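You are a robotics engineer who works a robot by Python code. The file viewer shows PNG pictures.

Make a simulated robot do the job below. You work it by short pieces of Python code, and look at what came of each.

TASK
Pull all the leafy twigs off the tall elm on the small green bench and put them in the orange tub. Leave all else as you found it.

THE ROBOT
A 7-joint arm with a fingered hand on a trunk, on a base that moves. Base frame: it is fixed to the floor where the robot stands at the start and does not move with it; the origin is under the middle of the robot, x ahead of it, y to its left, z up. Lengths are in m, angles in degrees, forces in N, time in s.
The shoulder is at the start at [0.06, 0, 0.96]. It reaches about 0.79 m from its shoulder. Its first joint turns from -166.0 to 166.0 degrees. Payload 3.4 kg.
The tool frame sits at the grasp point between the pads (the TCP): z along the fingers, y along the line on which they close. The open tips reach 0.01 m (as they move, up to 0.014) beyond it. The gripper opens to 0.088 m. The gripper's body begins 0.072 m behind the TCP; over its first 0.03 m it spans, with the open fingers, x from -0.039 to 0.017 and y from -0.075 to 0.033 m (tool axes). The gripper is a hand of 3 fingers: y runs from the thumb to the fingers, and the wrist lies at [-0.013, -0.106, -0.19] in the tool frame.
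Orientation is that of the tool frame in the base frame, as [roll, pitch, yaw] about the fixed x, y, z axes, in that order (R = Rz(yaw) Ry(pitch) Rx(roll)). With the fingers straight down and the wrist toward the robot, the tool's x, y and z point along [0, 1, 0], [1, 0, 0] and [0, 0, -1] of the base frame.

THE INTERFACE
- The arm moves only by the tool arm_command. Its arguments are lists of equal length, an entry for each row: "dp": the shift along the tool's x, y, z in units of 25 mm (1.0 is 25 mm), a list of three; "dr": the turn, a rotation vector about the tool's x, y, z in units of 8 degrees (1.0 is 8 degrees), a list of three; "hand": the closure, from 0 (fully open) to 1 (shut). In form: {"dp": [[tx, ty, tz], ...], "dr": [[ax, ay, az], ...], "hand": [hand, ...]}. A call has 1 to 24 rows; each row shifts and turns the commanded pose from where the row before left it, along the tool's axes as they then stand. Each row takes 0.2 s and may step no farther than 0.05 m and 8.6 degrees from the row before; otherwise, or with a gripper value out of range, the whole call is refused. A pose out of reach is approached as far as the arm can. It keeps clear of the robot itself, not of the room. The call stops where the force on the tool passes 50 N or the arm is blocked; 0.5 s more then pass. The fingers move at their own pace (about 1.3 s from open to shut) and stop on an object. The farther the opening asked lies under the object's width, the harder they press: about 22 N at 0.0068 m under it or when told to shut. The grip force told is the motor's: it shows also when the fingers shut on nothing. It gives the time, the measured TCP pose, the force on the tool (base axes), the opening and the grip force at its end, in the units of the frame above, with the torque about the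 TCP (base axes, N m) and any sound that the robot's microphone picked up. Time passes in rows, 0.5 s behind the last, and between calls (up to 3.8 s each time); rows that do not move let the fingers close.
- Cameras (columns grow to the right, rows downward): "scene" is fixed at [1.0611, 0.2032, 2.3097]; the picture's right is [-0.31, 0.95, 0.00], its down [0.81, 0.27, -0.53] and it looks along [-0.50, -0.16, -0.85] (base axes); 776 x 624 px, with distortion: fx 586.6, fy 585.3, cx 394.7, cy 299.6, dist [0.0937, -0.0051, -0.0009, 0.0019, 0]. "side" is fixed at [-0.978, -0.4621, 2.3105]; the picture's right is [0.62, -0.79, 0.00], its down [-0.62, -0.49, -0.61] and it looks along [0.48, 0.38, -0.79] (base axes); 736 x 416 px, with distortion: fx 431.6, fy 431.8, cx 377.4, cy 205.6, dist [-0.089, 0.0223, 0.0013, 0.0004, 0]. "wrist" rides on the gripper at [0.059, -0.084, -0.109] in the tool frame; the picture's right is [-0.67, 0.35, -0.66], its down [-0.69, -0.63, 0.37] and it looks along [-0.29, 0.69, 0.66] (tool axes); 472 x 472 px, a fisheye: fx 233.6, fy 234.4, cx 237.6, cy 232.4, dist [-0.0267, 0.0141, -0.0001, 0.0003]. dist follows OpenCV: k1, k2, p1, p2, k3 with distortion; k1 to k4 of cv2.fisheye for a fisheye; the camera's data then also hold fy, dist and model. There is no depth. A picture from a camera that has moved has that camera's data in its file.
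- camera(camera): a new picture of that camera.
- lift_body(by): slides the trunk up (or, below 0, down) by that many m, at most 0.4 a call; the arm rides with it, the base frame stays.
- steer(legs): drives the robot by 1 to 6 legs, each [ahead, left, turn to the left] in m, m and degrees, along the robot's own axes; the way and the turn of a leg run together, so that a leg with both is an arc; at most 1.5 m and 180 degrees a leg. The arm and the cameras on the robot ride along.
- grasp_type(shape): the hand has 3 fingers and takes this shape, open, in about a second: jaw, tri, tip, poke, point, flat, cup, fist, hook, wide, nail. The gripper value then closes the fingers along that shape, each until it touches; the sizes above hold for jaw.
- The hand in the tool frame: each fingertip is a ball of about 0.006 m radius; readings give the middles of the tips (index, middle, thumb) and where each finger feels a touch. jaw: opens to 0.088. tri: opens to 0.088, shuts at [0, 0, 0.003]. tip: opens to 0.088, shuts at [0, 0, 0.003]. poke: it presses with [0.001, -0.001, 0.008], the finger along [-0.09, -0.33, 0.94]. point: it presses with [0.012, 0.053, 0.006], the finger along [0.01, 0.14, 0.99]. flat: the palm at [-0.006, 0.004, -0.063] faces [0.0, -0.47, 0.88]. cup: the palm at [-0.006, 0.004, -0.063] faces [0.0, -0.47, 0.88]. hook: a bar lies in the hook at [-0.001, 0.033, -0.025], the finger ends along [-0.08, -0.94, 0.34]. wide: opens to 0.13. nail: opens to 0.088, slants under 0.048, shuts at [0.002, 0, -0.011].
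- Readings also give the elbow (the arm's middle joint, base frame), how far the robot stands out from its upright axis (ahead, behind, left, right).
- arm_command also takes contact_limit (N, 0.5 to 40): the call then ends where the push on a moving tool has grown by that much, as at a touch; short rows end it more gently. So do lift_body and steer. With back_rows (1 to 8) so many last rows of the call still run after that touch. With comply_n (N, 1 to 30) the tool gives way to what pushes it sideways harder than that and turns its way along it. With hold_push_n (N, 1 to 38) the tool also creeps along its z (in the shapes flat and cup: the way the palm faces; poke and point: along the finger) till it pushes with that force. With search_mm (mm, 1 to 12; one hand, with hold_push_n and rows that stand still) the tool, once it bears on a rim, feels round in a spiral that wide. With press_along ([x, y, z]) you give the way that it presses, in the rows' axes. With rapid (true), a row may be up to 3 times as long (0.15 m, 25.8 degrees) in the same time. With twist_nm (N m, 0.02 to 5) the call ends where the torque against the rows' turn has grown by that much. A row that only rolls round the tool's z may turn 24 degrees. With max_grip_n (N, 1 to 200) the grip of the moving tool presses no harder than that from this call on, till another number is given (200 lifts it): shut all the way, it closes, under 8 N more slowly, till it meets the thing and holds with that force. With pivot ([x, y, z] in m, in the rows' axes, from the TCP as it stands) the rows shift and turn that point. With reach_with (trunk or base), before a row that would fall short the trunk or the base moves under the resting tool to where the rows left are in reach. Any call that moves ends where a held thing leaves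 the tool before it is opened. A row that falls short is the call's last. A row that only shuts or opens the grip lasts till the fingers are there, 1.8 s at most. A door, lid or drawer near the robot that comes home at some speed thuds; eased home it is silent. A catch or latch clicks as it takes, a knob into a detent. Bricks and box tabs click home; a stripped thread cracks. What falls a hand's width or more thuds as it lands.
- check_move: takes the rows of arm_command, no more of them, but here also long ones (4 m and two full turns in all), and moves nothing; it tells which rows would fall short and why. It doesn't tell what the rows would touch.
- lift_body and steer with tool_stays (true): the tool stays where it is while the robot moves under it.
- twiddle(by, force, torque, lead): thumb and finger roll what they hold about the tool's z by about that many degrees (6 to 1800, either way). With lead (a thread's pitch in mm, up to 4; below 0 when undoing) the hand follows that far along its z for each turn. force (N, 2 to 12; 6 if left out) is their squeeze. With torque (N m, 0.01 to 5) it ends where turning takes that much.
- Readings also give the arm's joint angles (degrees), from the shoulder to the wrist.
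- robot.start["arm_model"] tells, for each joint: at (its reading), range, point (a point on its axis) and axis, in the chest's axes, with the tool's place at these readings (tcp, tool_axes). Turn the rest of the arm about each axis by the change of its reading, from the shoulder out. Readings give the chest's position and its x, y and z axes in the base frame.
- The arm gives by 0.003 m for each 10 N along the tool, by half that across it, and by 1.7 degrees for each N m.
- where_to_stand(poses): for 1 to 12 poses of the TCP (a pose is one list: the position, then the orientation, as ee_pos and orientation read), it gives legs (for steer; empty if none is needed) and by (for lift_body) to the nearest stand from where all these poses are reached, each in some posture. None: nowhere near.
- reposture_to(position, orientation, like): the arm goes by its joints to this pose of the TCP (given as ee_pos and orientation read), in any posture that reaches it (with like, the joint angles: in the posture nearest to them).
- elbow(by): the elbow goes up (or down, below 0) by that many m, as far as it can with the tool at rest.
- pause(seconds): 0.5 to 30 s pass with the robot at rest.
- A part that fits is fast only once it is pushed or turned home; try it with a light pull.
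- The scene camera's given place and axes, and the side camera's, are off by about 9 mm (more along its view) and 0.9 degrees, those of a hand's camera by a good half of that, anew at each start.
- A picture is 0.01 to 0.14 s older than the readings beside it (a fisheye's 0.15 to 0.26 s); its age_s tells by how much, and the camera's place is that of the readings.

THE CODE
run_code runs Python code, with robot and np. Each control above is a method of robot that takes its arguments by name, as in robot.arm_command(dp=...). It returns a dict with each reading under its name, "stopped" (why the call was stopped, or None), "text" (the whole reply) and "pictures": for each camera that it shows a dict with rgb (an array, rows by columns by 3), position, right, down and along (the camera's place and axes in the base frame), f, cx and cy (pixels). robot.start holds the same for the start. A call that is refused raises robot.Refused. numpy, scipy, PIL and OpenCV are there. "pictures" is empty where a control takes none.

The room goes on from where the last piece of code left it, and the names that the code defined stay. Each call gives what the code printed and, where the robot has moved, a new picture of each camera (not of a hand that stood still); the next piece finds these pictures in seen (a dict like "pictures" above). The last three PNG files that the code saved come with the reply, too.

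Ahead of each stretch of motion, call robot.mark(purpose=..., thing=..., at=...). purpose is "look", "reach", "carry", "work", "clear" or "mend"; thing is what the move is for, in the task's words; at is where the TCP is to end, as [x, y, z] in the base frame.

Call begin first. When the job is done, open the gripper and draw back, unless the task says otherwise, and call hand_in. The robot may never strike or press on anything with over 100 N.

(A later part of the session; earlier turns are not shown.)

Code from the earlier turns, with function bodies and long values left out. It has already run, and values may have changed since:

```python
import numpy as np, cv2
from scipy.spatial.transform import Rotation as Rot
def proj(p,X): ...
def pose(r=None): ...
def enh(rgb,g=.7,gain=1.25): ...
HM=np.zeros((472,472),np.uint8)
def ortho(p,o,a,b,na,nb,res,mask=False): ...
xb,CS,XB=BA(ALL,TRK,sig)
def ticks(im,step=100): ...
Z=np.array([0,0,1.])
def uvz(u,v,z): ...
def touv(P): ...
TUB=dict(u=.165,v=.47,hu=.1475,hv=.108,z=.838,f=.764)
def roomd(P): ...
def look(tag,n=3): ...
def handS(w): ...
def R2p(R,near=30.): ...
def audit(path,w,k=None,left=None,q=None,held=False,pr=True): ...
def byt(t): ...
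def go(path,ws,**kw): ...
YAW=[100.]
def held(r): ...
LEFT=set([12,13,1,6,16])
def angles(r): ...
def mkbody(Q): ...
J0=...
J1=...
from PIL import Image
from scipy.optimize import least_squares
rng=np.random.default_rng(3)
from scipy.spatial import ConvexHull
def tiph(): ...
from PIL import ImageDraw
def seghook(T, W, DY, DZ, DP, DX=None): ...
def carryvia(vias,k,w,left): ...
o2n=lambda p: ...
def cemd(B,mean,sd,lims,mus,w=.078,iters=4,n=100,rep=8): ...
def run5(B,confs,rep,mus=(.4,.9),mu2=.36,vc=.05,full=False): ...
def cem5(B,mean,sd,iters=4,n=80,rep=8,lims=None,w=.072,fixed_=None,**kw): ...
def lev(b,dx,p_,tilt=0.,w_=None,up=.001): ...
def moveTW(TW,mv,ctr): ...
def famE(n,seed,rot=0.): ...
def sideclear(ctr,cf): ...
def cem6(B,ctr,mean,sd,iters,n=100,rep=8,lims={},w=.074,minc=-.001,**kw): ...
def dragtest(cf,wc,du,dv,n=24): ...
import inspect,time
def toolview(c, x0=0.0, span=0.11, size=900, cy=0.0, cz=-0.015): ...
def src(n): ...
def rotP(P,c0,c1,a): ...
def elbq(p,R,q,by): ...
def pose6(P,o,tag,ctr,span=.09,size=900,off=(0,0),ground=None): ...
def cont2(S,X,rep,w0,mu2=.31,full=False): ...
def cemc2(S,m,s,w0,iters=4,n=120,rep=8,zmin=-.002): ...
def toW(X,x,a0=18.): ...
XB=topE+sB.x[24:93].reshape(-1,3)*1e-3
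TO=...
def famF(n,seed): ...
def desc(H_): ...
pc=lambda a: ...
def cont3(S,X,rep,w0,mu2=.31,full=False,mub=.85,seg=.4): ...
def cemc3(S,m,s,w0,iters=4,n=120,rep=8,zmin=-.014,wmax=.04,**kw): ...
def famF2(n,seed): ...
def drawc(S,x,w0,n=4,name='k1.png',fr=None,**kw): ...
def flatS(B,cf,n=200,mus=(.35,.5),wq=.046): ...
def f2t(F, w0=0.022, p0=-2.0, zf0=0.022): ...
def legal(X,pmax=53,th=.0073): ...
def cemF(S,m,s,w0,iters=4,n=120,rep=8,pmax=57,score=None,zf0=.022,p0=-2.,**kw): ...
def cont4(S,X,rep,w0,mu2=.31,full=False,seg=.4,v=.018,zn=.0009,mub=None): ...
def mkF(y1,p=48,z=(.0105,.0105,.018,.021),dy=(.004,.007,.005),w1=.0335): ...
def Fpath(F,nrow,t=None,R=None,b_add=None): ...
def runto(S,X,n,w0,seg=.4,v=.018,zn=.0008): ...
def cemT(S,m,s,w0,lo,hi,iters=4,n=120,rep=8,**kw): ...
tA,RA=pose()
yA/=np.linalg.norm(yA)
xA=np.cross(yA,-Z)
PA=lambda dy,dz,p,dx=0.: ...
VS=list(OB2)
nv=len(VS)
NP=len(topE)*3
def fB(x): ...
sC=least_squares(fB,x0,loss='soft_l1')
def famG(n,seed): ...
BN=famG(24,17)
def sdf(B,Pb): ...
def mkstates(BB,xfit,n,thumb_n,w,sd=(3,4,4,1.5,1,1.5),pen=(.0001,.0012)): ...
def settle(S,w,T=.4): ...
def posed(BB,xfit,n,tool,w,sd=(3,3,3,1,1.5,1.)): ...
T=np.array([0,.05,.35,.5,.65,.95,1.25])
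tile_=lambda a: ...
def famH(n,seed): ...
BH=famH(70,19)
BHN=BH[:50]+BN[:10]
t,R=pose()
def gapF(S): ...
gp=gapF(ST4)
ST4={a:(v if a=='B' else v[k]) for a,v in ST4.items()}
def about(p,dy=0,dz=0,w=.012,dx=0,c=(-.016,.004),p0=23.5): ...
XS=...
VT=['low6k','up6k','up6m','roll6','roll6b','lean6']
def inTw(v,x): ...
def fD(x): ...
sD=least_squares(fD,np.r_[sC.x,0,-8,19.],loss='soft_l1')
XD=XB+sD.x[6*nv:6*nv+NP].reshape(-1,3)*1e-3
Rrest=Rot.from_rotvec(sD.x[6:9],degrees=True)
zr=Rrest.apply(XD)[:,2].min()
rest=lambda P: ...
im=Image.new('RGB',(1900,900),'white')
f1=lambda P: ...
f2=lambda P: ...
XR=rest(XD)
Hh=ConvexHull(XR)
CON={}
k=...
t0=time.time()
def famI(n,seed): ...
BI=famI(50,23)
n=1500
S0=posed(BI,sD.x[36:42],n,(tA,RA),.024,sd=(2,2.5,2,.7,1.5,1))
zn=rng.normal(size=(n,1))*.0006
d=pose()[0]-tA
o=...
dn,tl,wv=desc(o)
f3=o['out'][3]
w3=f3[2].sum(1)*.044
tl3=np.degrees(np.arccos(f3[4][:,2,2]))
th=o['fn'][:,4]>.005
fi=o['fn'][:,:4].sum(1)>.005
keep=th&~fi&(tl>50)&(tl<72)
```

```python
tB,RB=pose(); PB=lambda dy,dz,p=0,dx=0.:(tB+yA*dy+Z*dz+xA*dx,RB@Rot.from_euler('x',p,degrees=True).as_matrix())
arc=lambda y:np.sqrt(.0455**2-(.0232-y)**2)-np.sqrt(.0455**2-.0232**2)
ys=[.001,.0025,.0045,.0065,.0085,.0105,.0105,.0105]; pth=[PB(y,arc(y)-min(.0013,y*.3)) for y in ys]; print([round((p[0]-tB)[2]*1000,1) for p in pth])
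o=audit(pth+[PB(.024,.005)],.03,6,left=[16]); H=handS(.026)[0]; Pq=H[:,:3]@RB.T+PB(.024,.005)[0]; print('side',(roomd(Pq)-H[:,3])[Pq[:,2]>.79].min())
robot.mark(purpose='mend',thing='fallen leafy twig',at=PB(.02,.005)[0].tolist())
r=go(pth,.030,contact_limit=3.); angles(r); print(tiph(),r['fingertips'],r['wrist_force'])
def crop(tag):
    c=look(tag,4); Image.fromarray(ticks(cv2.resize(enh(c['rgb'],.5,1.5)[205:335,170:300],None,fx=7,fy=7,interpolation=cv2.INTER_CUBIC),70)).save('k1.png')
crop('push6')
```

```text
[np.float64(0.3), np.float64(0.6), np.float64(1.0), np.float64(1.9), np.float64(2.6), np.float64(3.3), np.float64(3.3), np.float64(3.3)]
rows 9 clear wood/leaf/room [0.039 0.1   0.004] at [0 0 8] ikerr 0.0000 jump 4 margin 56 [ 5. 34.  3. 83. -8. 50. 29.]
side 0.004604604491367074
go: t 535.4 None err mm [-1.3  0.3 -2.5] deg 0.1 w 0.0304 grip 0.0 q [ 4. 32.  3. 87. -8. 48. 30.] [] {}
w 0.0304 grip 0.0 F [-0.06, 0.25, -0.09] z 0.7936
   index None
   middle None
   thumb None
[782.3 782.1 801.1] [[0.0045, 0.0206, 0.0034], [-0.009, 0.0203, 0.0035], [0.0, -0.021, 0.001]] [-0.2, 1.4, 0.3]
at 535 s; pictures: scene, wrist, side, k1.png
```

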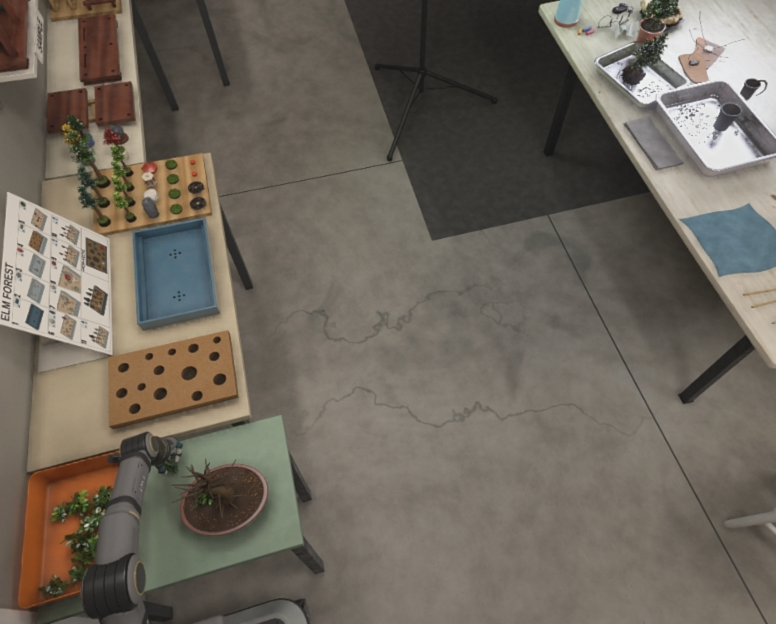

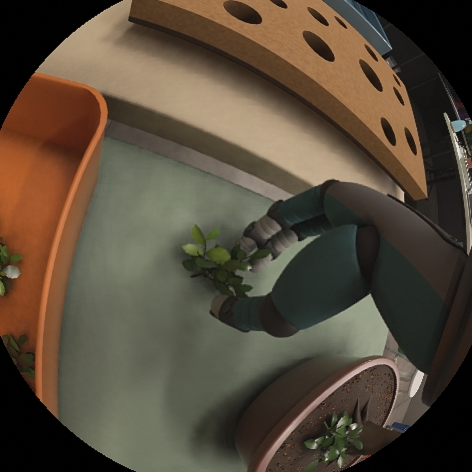

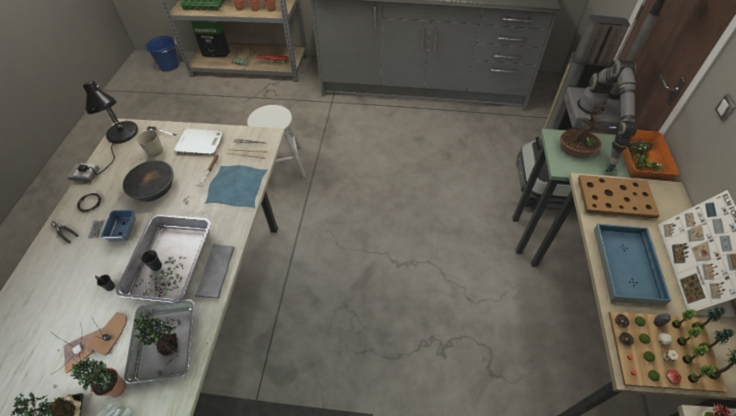

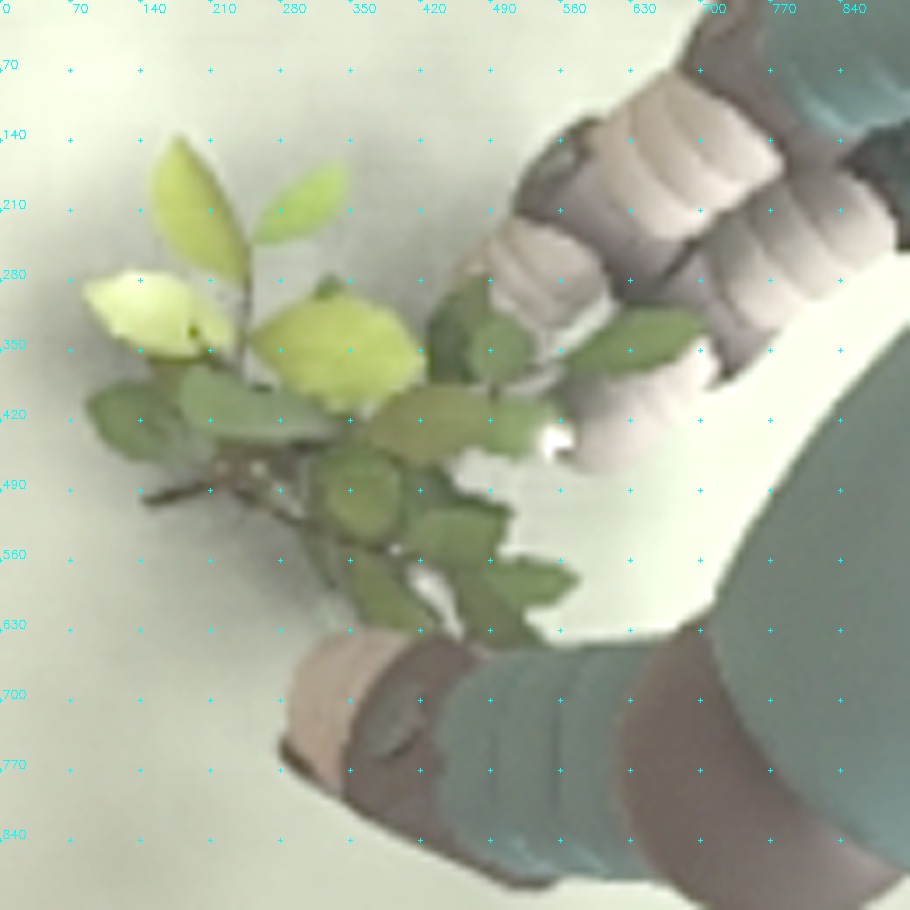

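```python
def fit1(tag,ob,x0,X=None,sc=7,o0=(170,205),gs=.0012):
    X=XD if X is None else X
    def f(x):
        W_=toW(X,x); uv=(proj(byt(tag),W_[list(ob)])+sD.x[-5:-3]-o0+.5)*sc-.5; return np.r_[((uv-np.array(list(ob.values())))/10).ravel(),(W_[:,2].min()-.7615)/gs]
    s=least_squares(f,x0,loss='soft_l1'); print(s.x.round(1),dict(zip(ob,(s.fun[:-1].reshape(-1,2)*10).round().astype(int).tolist())),'ground',round(s.fun[-1]*gs*1000,1)); return s.x
def show1(tag,x,X=None,name='k1.png',sc=7,o0=(170,205),w=.0305):
    X=XD if X is None else X; W_=toW(X,x); c=byt(tag); t,R=c['tool']; im=Image.new('RGB',(2000,910),'white'); im.paste(Image.fromarray(cv2.resize(enh(c['rgb'],.5,1.5)[o0[1]:o0[1]+130,o0[0]:o0[0]+130],None,fx=sc,fy=sc,interpolation=cv2.INTER_CUBIC)),(0,0)); d=ImageDraw.Draw(im)
    for i,q in enumerate((proj(c,W_)+sD.x[-5:-3]-o0+.5)*sc-.5): d.ellipse([q[0]-3,q[1]-3,q[0]+3,q[1]+3],fill='red'); d.text(tuple(q+4),str(i),fill='blue')
    Hh=ConvexHull(X); J=(J0+(J1-J0)*w/.088).reshape(9,3)@R.T+t
    for f in (lambda P:np.c_[(P-t)@yA*7500+1450,440-(P[:,2]-.761)*7500],lambda P:np.c_[(P-t)@yA*6000+1450,680+(P-t)@xA*6000]):
        p=f(W_)
        for tr in Hh.simplices: d.polygon([tuple(p[a]) for a in tr],outline=(0,150,0))
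        for i,q in enumerate(p): d.text(tuple(q+3),str(i),fill=0)
        q=f(J); rr=np.linalg.norm(f(t[None]+yA*.006)-f(t[None]))
        for a,col in zip((0,3,6),('blue','cyan','red')): d.line([tuple(q[a]),tuple(q[a+1])],fill=col,width=2); d.ellipse([q[a,0]-rr,q[a,1]-rr,q[a,0]+rr,q[a,1]+rr],outline=col)
    d.line([(950,440),(2000,440)],fill=0); im.save(name)
xP=fit1('push6',{9:(143,500),13:(180,135),10:(347,167),8:(85,295),7:(88,410),12:(705,322)},[10,-100,5,-8,8,24.]); show1('push6',xP)
```

```text
[ 10.5 -96.9  10.6 -13.6   6.7  28.8] {9: [-4, 3], 13: [-8, 4], 10: [7, -4], 8: [0, 5], 7: [25, -24], 12: [-7, 2]} ground 0.3
at 535 s; pictures: k1.png
```

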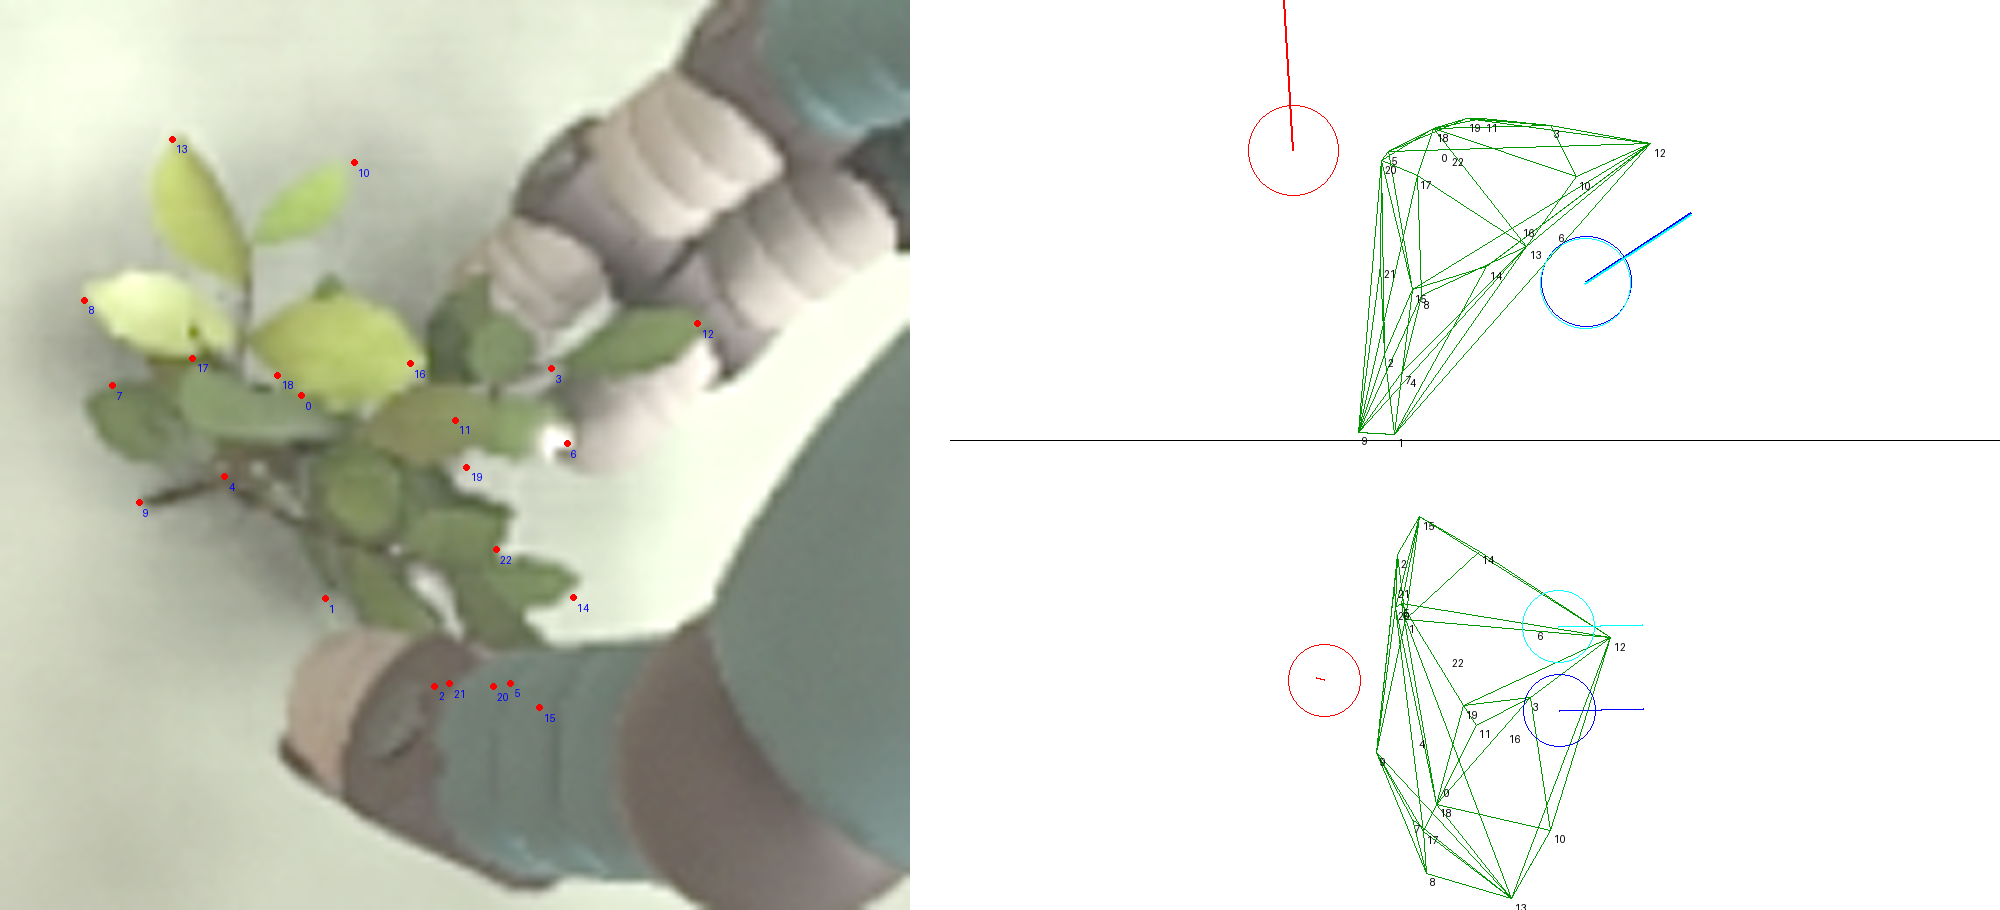

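```python
def pitchabout(p,c=(0,.021,.003),dy=0.,dz=0.,dx=0.,tR=None):
    t,R=tR or pose(); R2=R@Rot.from_euler('x',p,degrees=True).as_matrix(); c=np.array(c); return (t+R@c-R2@c+yA*dy+Z*dz+xA*dx,R2)
pth=[pitchabout(4),pitchabout(8),pitchabout(8),pitchabout(8)]
H=handS(.03)[0]; Pq=H[:,:3]@pth[-1][1].T+pth[-1][0]; print('side',(roomd(Pq)-H[:,3])[Pq[:,2]>.79].min())
robot.mark(purpose='mend',thing='fallen leafy twig',at=pth[-1][0].tolist())
r=go(pth,[.030,.030,.019,.019],max_grip_n=2.); angles(r); print(tiph(),r['fingertips'],r['wrist_force']); crop('edge6')
```

```text
side 0.0099413464568125
go: t 537.5 None err mm [0.4 1.2 0.5] deg 0.3 w 0.0216 grip 2.3 q [ 7. 38.  5. 77. -5. 59. 26.] [] {'touch': [[0.0047, 0.0121, 0.0036], [-0.0083, 0.012, 0.0023], [0.0003, -0.0122, 0.0036]]}
w 0.0216 grip 2.3 F [0.02, 0.01, 0.01] z 0.7965
   index {'p': [4.7, 12.1, 3.6], 'lat': -13, 'down': 8}
   middle {'p': [-8.3, 12.0, 2.3], 'lat': 20, 'down': -8}
   thumb {'p': [0.3, -12.2, 3.6], 'lat': -1, 'down': 15}
[785.4 784.6 803.4] [[0.0058, 0.0167, 0.0029], [-0.0103, 0.0174, 0.0031], [0.0004, -0.017, 0.0023]] [0.1, 0.1, -0.5]
at 538 s; pictures: scene, wrist, side, k1.png
```

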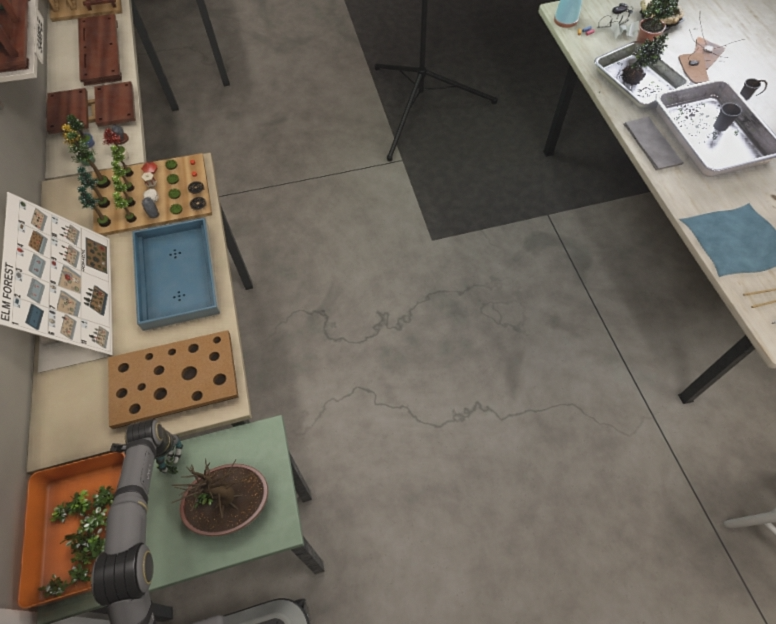

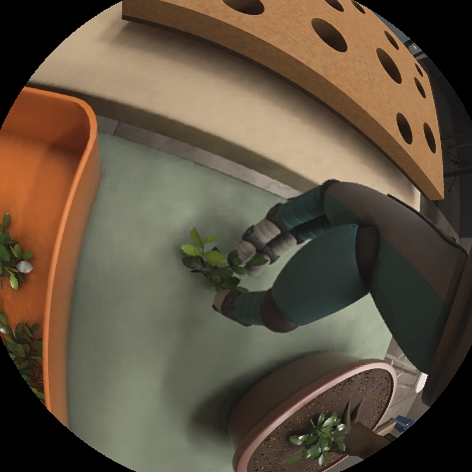

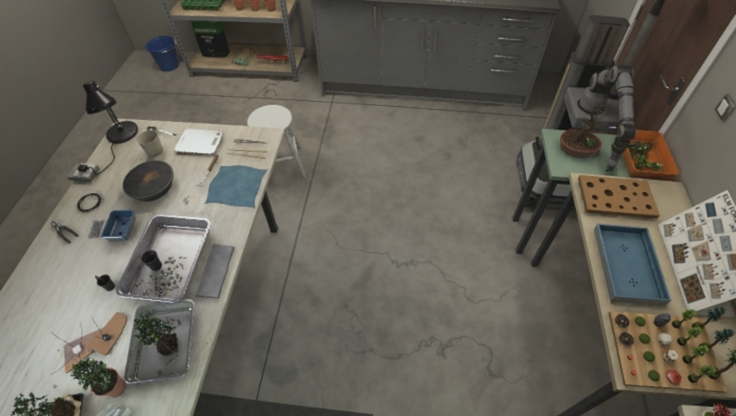

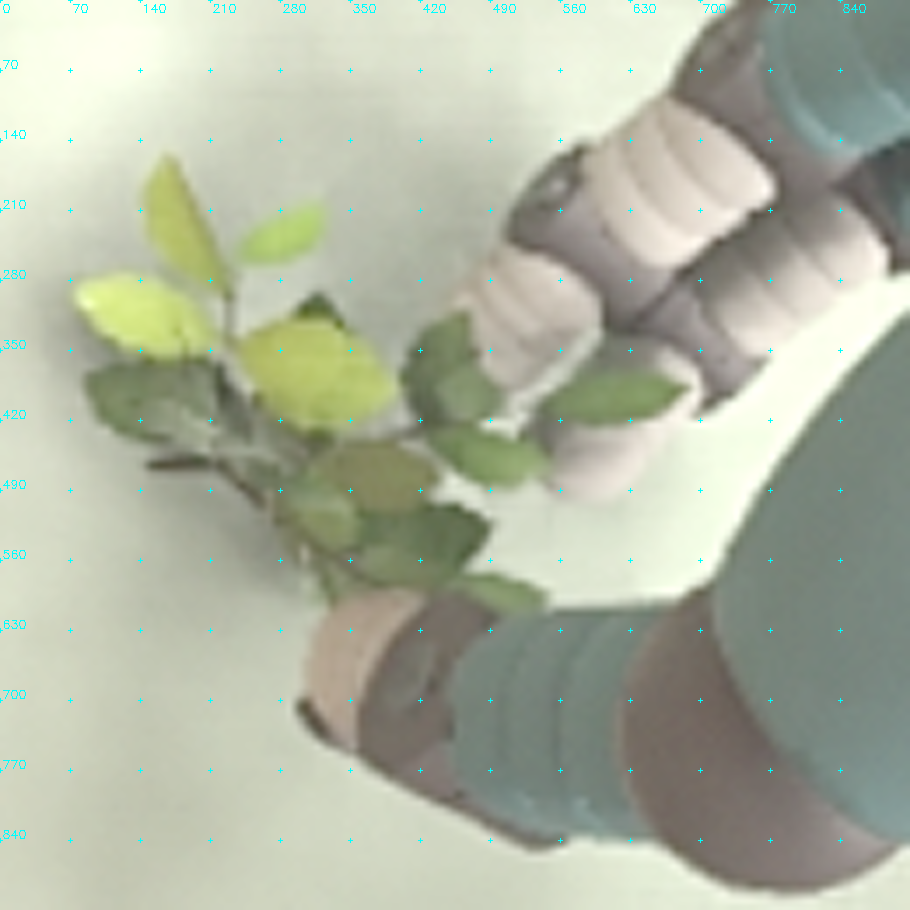

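```python
t,R=pose(); YAW[0]=R2p(R,5)[0]; p0=touv(t); print(p0.round(4),R2p(R,5),TUB)
CAND={}
for (ue,ve,b_,ta) in ((.095,.49,20,72),(.095,.49,8,80),(.11,.485,35,68),(.10,.50,27,66)):
    print((ue,ve,b_,ta)); CAND[b_]=carryvia([((p0[0]+.003,p0[1],p0[2]+.03),27,60),((p0[0]+.012,p0[1]+.025,.893),25,64),((ue,ve-.01,.893),b_,ta),((ue,ve,.818),b_,ta)],6,.022,[16]); print(CAND[b_][2][0].T.round(3)[2])
```

```text
[0.0677 0.2932 0.7965] [ 5.8561 -1.4704  5.4786] {'u': 0.158, 'v': 0.493, 'hu': 0.1475, 'hv': 0.108, 'z': 0.838, 'f': 0.764}
(0.095, 0.49, 20, 72)
rows 15 clear wood/leaf/room [0.043 0.095 0.011] at [ 0  2 14] ikerr 0.0001 jump 4 margin 51 [-19.  30.   7.  88. -22.  51.  57.]
  end open [0.1   0.1   0.011] [[0.4, 0.362, 1.142], [0.139, 0.492, 1.031]]
[0.014 0.019 0.033 0.055 0.053 0.047 0.043 0.04  0.04  0.046 0.039 0.021 0.014 0.012 0.011]
(0.095, 0.49, 8, 80)
rows 15 clear wood/leaf/room [0.043 0.095 0.014] at [0 2 0] ikerr 0.0001 jump 4 margin 50 [-19.  24.   7.  97. -29.  39.  53.]
  end open [0.1   0.1   0.015] [[0.419, 0.357, 1.155], [0.167, 0.487, 1.023]]
[0.014 0.019 0.033 0.055 0.053 0.048 0.043 0.041 0.041 0.048 0.042 0.024 0.019 0.017 0.015]
(0.11, 0.485, 35, 68)
rows 15 clear wood/leaf/room [0.043 0.095 0.014] at [0 2 0] ikerr 0.0001 jump 6 margin 49 [-20.  29.   6.  88. -19.  57.  69.]
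  end open [0.1   0.1   0.018] [[0.403, 0.363, 1.144], [0.139, 0.49, 1.034]]
[0.014 0.019 0.032 0.055 0.053 0.048 0.043 0.039 0.039 0.043 0.045 0.027 0.021 0.019 0.018]
(0.1, 0.5, 27, 66)
rows 16 clear wood/leaf/room [0.042 0.095 0.005] at [ 0  2 15] ikerr 0.0001 jump 4 margin 48 [-19.  33.   7.  82. -17.  58.  60.]
  end open [0.1   0.1   0.005] [[0.389, 0.366, 1.133], [0.123, 0.497, 1.034]]
[0.014 0.018 0.03  0.052 0.054 0.049 0.044 0.039 0.039 0.043 0.052 0.029 0.013 0.008 0.007 0.005]
at 538 s; pictures: none, as the robot has not moved
```

```python
path,we,o=CAND[35]
robot.mark(purpose='carry',thing='leafy twig',at=we[:3].tolist())
r=go(path[:2]+[path[1]],.014,max_grip_n=2.); a_=angles(r)
if held(r) and all(r['touch']) and r['grip_width']>.019:
    r=go(path[2:],.014,max_grip_n=2.); YAW[0]=we[3]; angles(r); print(touv(pose()[0]).round(3))
crop('tub6')
```

```text
go: t 538.4 None err mm [ 0.6  0.5 -0.1] deg 0.2 w 0.0217 grip 2.3 q [ 6. 36.  4. 78. -5. 61. 26.] [] {'touch': [[0.0052, 0.0113, 0.003], [-0.0079, 0.0118, 0.0027], [0.0002, -0.0116, 0.004]]}
w 0.0217 grip 2.3 F None z 0.8112
   index {'p': [5.2, 11.3, 3.0], 'lat': -6, 'down': 1}
   middle {'p': [-7.9, 11.8, 2.7], 'lat': 23, 'down': -4}
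   thumb {'p': [0.2, -11.6, 4.0], 'lat': -2, 'down': 17}
go: t 541.8 stopped in row 13: the held thing left the tool; the commanded pose is now the measured one err mm [-0.1 -0.5  1.2] deg 0.2 w 0.0169 grip 2.1 q [-18.  29.   8.  87. -20.  58.  70.] [] {'stopped in row 13': 'the held thing left the tool; the commanded pose is now the measured one'}
w 0.0169 grip 2.1 F None z 0.8192
   index None
   middle None
   thumb None
[0.11  0.485 0.819]
at 542 s; pictures: scene, wrist, side, k1.png
```

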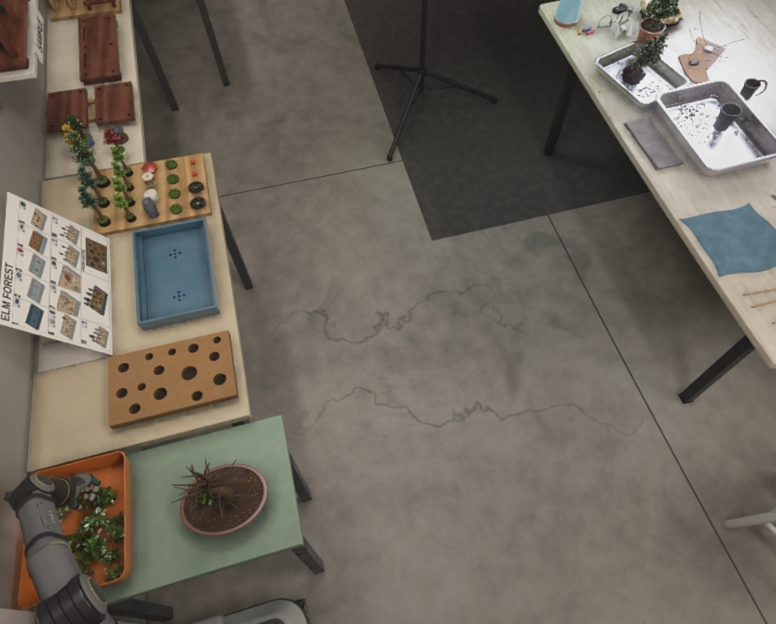

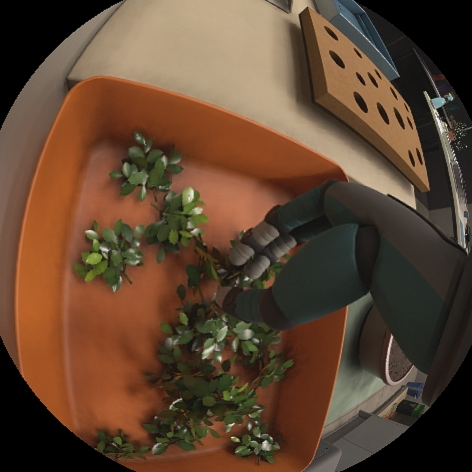

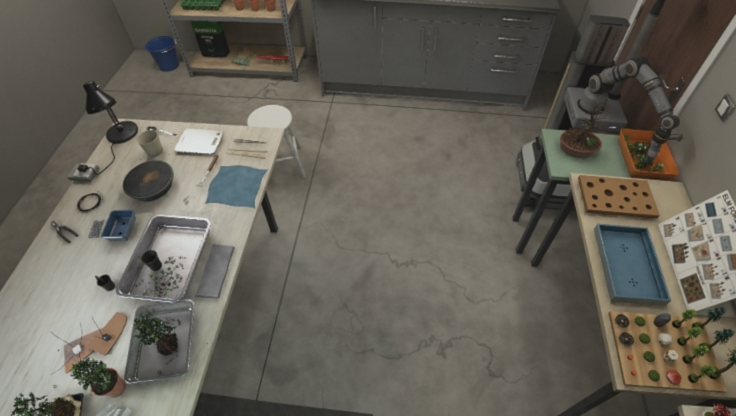

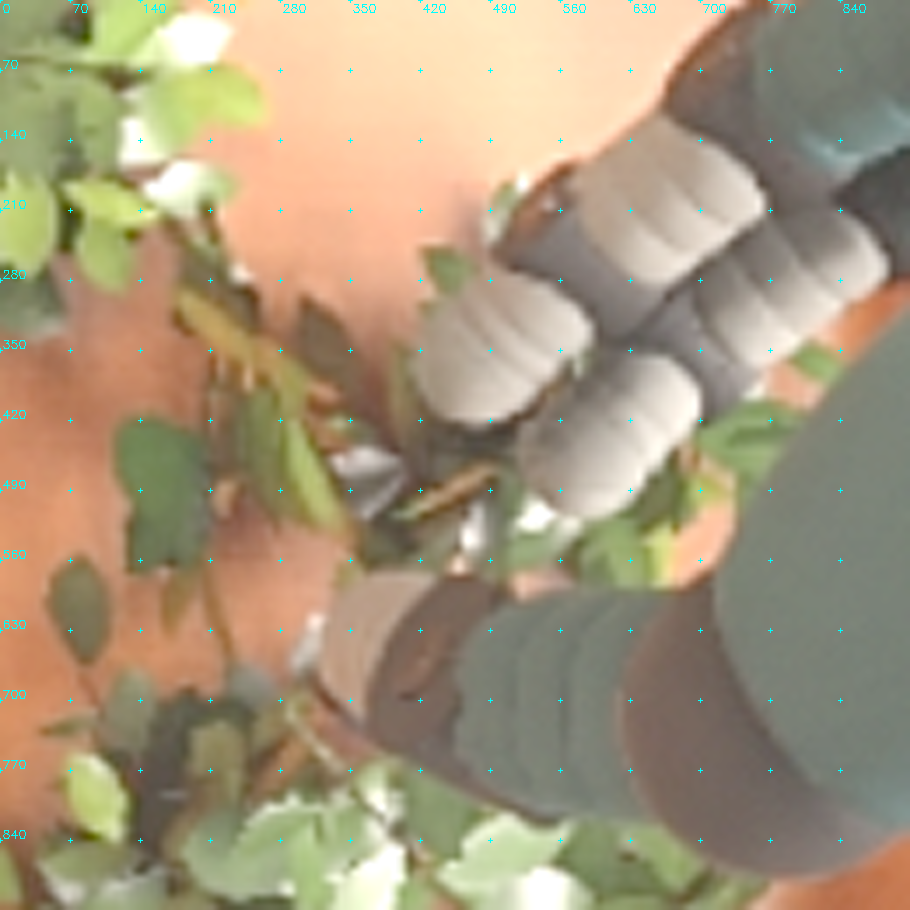

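```python
LEFT.discard(6) if isinstance(LEFT,set) else LEFT.remove(6); print(LEFT)
c16=uvz(.19,.204,.833)
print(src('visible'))
L=[]
for c in CS:
    if c.get('model')!='fisheye' or not c.get('tag'): continue
    d=touv(np.array(c['position']))-touv(c16); uv=proj(c,c16[None])[0]
    if np.linalg.norm(d)<.34 and np.hypot(*(uv-236))<232 and d[2]>0: L.append((c['tag'],round(float(np.linalg.norm(d)),2),round(np.degrees(np.arctan2(d[1],d[0]))),round(np.degrees(np.arcsin(d[2]/np.linalg.norm(d)))),int(HM[int(uv[1]),int(uv[0])]>0)))
print([l[:4] for l in L if l[4]])
```

```text
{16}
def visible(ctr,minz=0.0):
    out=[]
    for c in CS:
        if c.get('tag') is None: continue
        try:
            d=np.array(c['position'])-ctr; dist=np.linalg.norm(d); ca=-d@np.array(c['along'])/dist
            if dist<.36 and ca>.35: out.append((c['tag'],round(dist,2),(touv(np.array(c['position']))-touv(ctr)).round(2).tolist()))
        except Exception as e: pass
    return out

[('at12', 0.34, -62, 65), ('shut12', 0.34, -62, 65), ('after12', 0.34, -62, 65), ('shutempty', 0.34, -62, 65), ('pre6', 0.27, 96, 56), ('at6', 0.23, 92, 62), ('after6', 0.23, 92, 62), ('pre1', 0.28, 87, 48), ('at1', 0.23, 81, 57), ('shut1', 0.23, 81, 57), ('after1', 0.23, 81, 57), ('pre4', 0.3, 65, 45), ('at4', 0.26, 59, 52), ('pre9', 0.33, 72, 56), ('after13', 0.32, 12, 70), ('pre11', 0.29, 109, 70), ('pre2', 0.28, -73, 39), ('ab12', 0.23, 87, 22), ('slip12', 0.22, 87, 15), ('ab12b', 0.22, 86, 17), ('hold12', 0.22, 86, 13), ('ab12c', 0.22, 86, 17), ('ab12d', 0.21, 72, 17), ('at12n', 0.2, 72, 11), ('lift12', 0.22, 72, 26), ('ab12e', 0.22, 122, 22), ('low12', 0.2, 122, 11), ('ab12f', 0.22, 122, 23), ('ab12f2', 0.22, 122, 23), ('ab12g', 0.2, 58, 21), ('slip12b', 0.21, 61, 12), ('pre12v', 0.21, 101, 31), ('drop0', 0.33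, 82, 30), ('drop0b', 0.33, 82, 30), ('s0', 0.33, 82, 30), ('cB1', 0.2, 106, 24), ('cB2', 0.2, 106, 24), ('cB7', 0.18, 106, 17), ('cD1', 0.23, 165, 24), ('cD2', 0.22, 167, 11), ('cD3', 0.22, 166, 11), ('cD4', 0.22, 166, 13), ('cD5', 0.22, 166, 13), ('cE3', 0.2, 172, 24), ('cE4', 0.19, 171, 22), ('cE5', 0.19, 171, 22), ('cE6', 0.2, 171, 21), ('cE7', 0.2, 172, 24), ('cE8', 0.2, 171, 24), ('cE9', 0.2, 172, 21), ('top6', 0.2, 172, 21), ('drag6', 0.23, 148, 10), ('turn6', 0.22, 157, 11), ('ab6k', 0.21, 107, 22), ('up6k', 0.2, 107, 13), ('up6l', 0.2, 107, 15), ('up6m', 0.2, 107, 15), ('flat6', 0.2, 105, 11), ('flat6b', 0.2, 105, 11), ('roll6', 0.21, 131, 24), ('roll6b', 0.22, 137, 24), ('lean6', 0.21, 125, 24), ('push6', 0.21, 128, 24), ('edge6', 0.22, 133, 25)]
at 542 s; pictures: none, as the robot has not moved
```

```python
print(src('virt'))
def vpanel(tags,ctr,span=.09,size=640,cols=3,name='k1.png',pts=None,gam=.55,gain=1.4):
    ims=[]; out={}
    for t_ in tags:
        c=byt(t_); d=ctr-np.array(c['position']); a=d/np.linalg.norm(d); rt=np.cross(a,Z); rt/=np.linalg.norm(rt); dn_=np.cross(a,rt); res=span/size
        im=ticks(enh(ortho(c,ctr-rt*span/2-dn_*span/2,rt,dn_,size,size,res),gam,gain),50); dd=-(touv(ctr)-touv(np.array(c['position'])))
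        cv2.putText(im,'%s az%d el%d'%(t_,np.degrees(np.arctan2(dd[1],dd[0])),np.degrees(np.arcsin(dd[2]/np.linalg.norm(dd)))),(4,size-8),0,.6,(255,255,0),2)
        pr=lambda X,c=c,a=a,rt=rt,dn_=dn_,D=np.linalg.norm(d):(lambda e:np.stack([e@rt,e@dn_],-1)/(e@a)[...,None]*D/res+size/2)(X-np.array(c['position'])); out[t_]=pr
        for n_,X in (pts or {}).items():
            u=tuple(int(x) for x in pr(X)); cv2.circle(im,u,3,(255,0,0),-1); cv2.putText(im,str(n_),(u[0]+4,u[1]-3),0,.5,(255,0,255),1,cv2.LINE_AA)
        ims.append(im)
    while len(ims)%cols: ims.append(np.zeros_like(ims[0]))
    Image.fromarray(np.vstack([np.hstack(ims[i:i+cols]) for i in range(0,len(ims),cols)])).save(name); return out
PR=vpanel(['top6','turn6','edge6','lean6','ab12f','ab6k','cB1','pre12v','ab12'],c16,name='k1.png')
PR.update(vpanel(['lift12','ab12g','cB7','drag6','low12','pre11'],c16,name='k2.png'))
```

```text
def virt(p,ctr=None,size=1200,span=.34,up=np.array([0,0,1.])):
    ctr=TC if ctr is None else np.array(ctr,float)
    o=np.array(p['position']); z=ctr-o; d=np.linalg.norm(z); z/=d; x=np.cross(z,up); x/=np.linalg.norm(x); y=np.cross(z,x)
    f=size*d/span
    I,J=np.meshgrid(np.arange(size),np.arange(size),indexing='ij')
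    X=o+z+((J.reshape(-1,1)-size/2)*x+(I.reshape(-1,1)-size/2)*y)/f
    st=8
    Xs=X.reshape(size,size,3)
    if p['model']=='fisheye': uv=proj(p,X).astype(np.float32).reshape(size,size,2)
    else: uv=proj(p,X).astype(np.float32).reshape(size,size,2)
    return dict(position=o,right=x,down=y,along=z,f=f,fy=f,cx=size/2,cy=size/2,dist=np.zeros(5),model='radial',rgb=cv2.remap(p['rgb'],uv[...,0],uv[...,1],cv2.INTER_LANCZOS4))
at 542 s; pictures: k1.png, k2.png
```

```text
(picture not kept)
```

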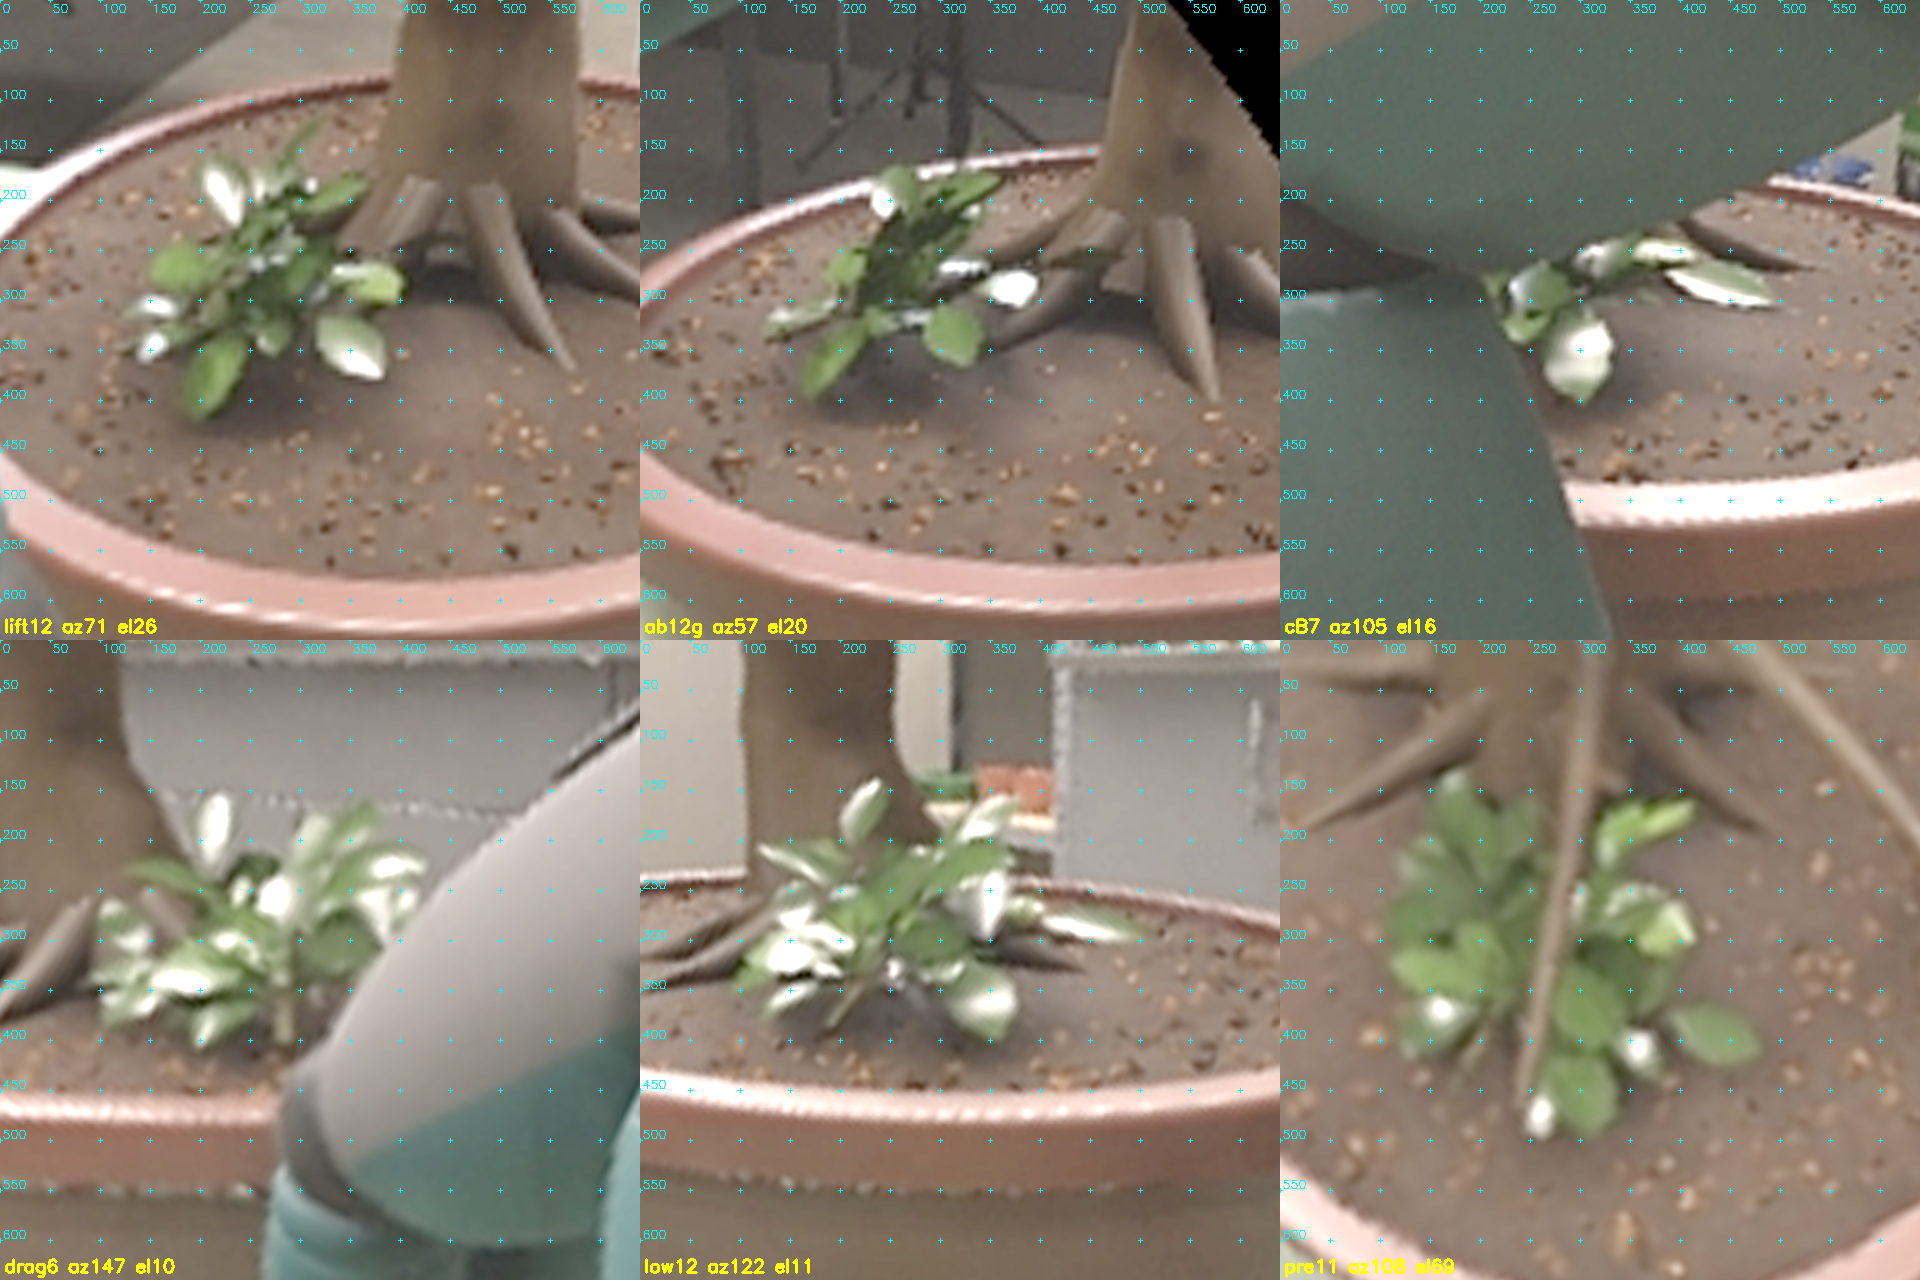

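```python
o16={'top6':dict(stalk=(390,436),Ls=(305,455),Lr=(497,393),Lw=(170,435),L2=(118,372),L3=(103,287),L4=(170,262),top1=(220,162),top2=(303,170),top3=(365,155),R1=(462,215),far=(500,262),Lm=(232,392),hub=(352,375),rootA=(8,470)),
'turn6':dict(stalk=(343,398),Ls=(250,403),Lr=(487,388),Lw=(138,385),L2=(115,340),L3=(115,262),L4=(157,222),top1=(240,147),top2=(330,168),top3=(390,157),R1=(462,215),far=(530,275),Lm=(192,348),hub=(322,345)),
'drag6':dict(stalk=(283,402),Ls=(195,408),Lw=(103,380),L2=(93,335),L3=(100,262),L4=(127,232),top1=(222,153),top2=(320,175),top3=(375,163),R1=(425,225),Lm=(147,352)),
'edge6':dict(stalk=(218,443),Ls=(140,432),Lr=(385,443),Lw=(82,380),L4=(110,222),top1=(215,140),top2=(315,165),top3=(370,166),far=(497,305),small=(432,335),hub=(233,385),rootD=(385,220)),
'lean6':dict(stalk=(195,428),Ls=(123,418),Lr=(365,443),L4=(107,218),top1=(232,130),top2=(322,168),top3=(380,163),far=(505,313),small=(417,333),hub=(222,372),rootD=(425,232)),
'ab6k':dict(stalk=(145,395),Ls=(102,372),Lr=(298,432),L4=(118,183),top1=(257,127),top3=(378,162),far=(480,323),yel=(407,265),small=(370,332),hub=(190,352),rootD=(525,250),rootC=(495,308),rootA=(35,303)),
'pre12v':dict(stalk=(148,422),Lr=(292,463),top3=(392,190),far=(480,365),yel=(420,290),small=(367,377),rootD=(600,228),rootC=(540,310)),
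'ab12':dict(stalk=(122,415),Ls=(107,375),Lr=(240,467),L4=(165,217),top1=(297,162),top3=(373,208),far=(437,390),yel=(408,318),small=(318,382),rootD=(630,320),rootC=(552,380)),
'lift12':dict(Lr=(193,420),top1=(320,122),top3=(366,176),far=(383,378),yel=(403,283),L4=(207,162),small=(275,355),rootC=(573,372)),
'ab12g':dict(stalk=(130,340),Lr=(165,398),top3=(362,178),far=(330,367),yel=(395,290),rootC=(575,402)),
'pre11':dict(stalk=(183,425),Ls=(125,415),Lr=(320,490),far=(480,408),top3=(413,163),L3=(175,130),Lm=(113,320),small=(365,432),rootC=(490,190),rootA=(25,192))}
def vtri(obs,PR,ctr,sig=None):
    views=list(obs); nm=sorted({n_ for d in obs.values() for n_ in d})
    def f(x):
        X=ctr+x[:3*len(nm)].reshape(-1,3)*1e-3; o=x[3*len(nm):].reshape(-1,2); r=[]
        for j,t_ in enumerate(views):
            for n_,uv in obs[t_].items(): r+=list((PR[t_](X[nm.index(n_)])+o[j]-uv)/5)
            r+=list(o[j]/(sig or {}).get(t_,12))
        return np.array(r)
    s=least_squares(f,np.zeros(3*len(nm)+2*len(views)),loss='soft_l1'); X=ctr+s.x[:3*len(nm)].reshape(-1,3)*1e-3; o=s.x[3*len(nm):].reshape(-1,2)
    for n_,x in zip(nm,X): print(n_,(touv(x)*1000).round(1),{t_:e for j,t_ in enumerate(views) if n_ in obs[t_] for e in [(PR[t_](x)+o[j]-obs[t_][n_]).round().astype(int).tolist()] if max(map(abs,e))>8})
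    print({t_:o[j].round().tolist() for j,t_ in enumerate(views)}); return dict(zip(nm,X)),dict(zip(views,o))
P16,OFF16=vtri(o16,PR,c16,sig=dict(pre11=40,ab12=25,pre12v=25,lift12=25,ab12g=25))
_=vpanel(['top6','edge6','ab6k','lift12','ab12g','pre11'],c16,name='k1.png',pts=P16)
```

```text
L2 [169.9 179.5 832. ] {}
L3 [176.9 175.7 841.2] {}
L4 [166.3 188.5 848.5] {'edge6': [-9, 9]}
Lm [160.5 196.7 833.8] {}
Lr [180.2 228.6 827.4] {}
Ls [158.8 205.6 827.7] {'ab12': [-4, 14], 'pre11': [-2, -23]}
Lw [161.3 188.4 828.1] {}
R1 [187.6 222.4 849. ] {}
far [205. 227. 838.] {'edge6': [10, 2]}
hub [170.7 210.1 832.5] {}
rootA [154.3 170.  825. ] {}
rootC [223.2 192.9 824.7] {'pre12v': [-10, 3], 'pre11': [26, -3]}
rootD [237.8 170.9 826. ] {'pre12v': [-26, 5]}
small [190.4 226.2 838.3] {'pre11': [20, 1]}
stalk [163.4 215.6 828.5] {'pre11': [-8, 19]}
top1 [185.2 190.6 857. ] {}
top2 [194.2 200.5 853.6] {}
top3 [197.5 208.2 855.5] {'pre11': [-20, 89]}
yel [202.  206.9 840. ] {'lift12': [0, 9]}
{'top6': [7.0, -1.0], 'turn6': [20.0, -2.0], 'drag6': [-0.0, 6.0], 'edge6': [-10.0, 0.0], 'lean6': [-5.0, -2.0], 'ab6k': [-4.0, -10.0], 'pre12v': [11.0, 4.0], 'ab12': [3.0, 34.0], 'lift12': [5.0, -3.0], 'ab12g': [9.0, 0.0], 'pre11': [8.0, -19.0]}
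at 542 s; pictures: k1.png
```

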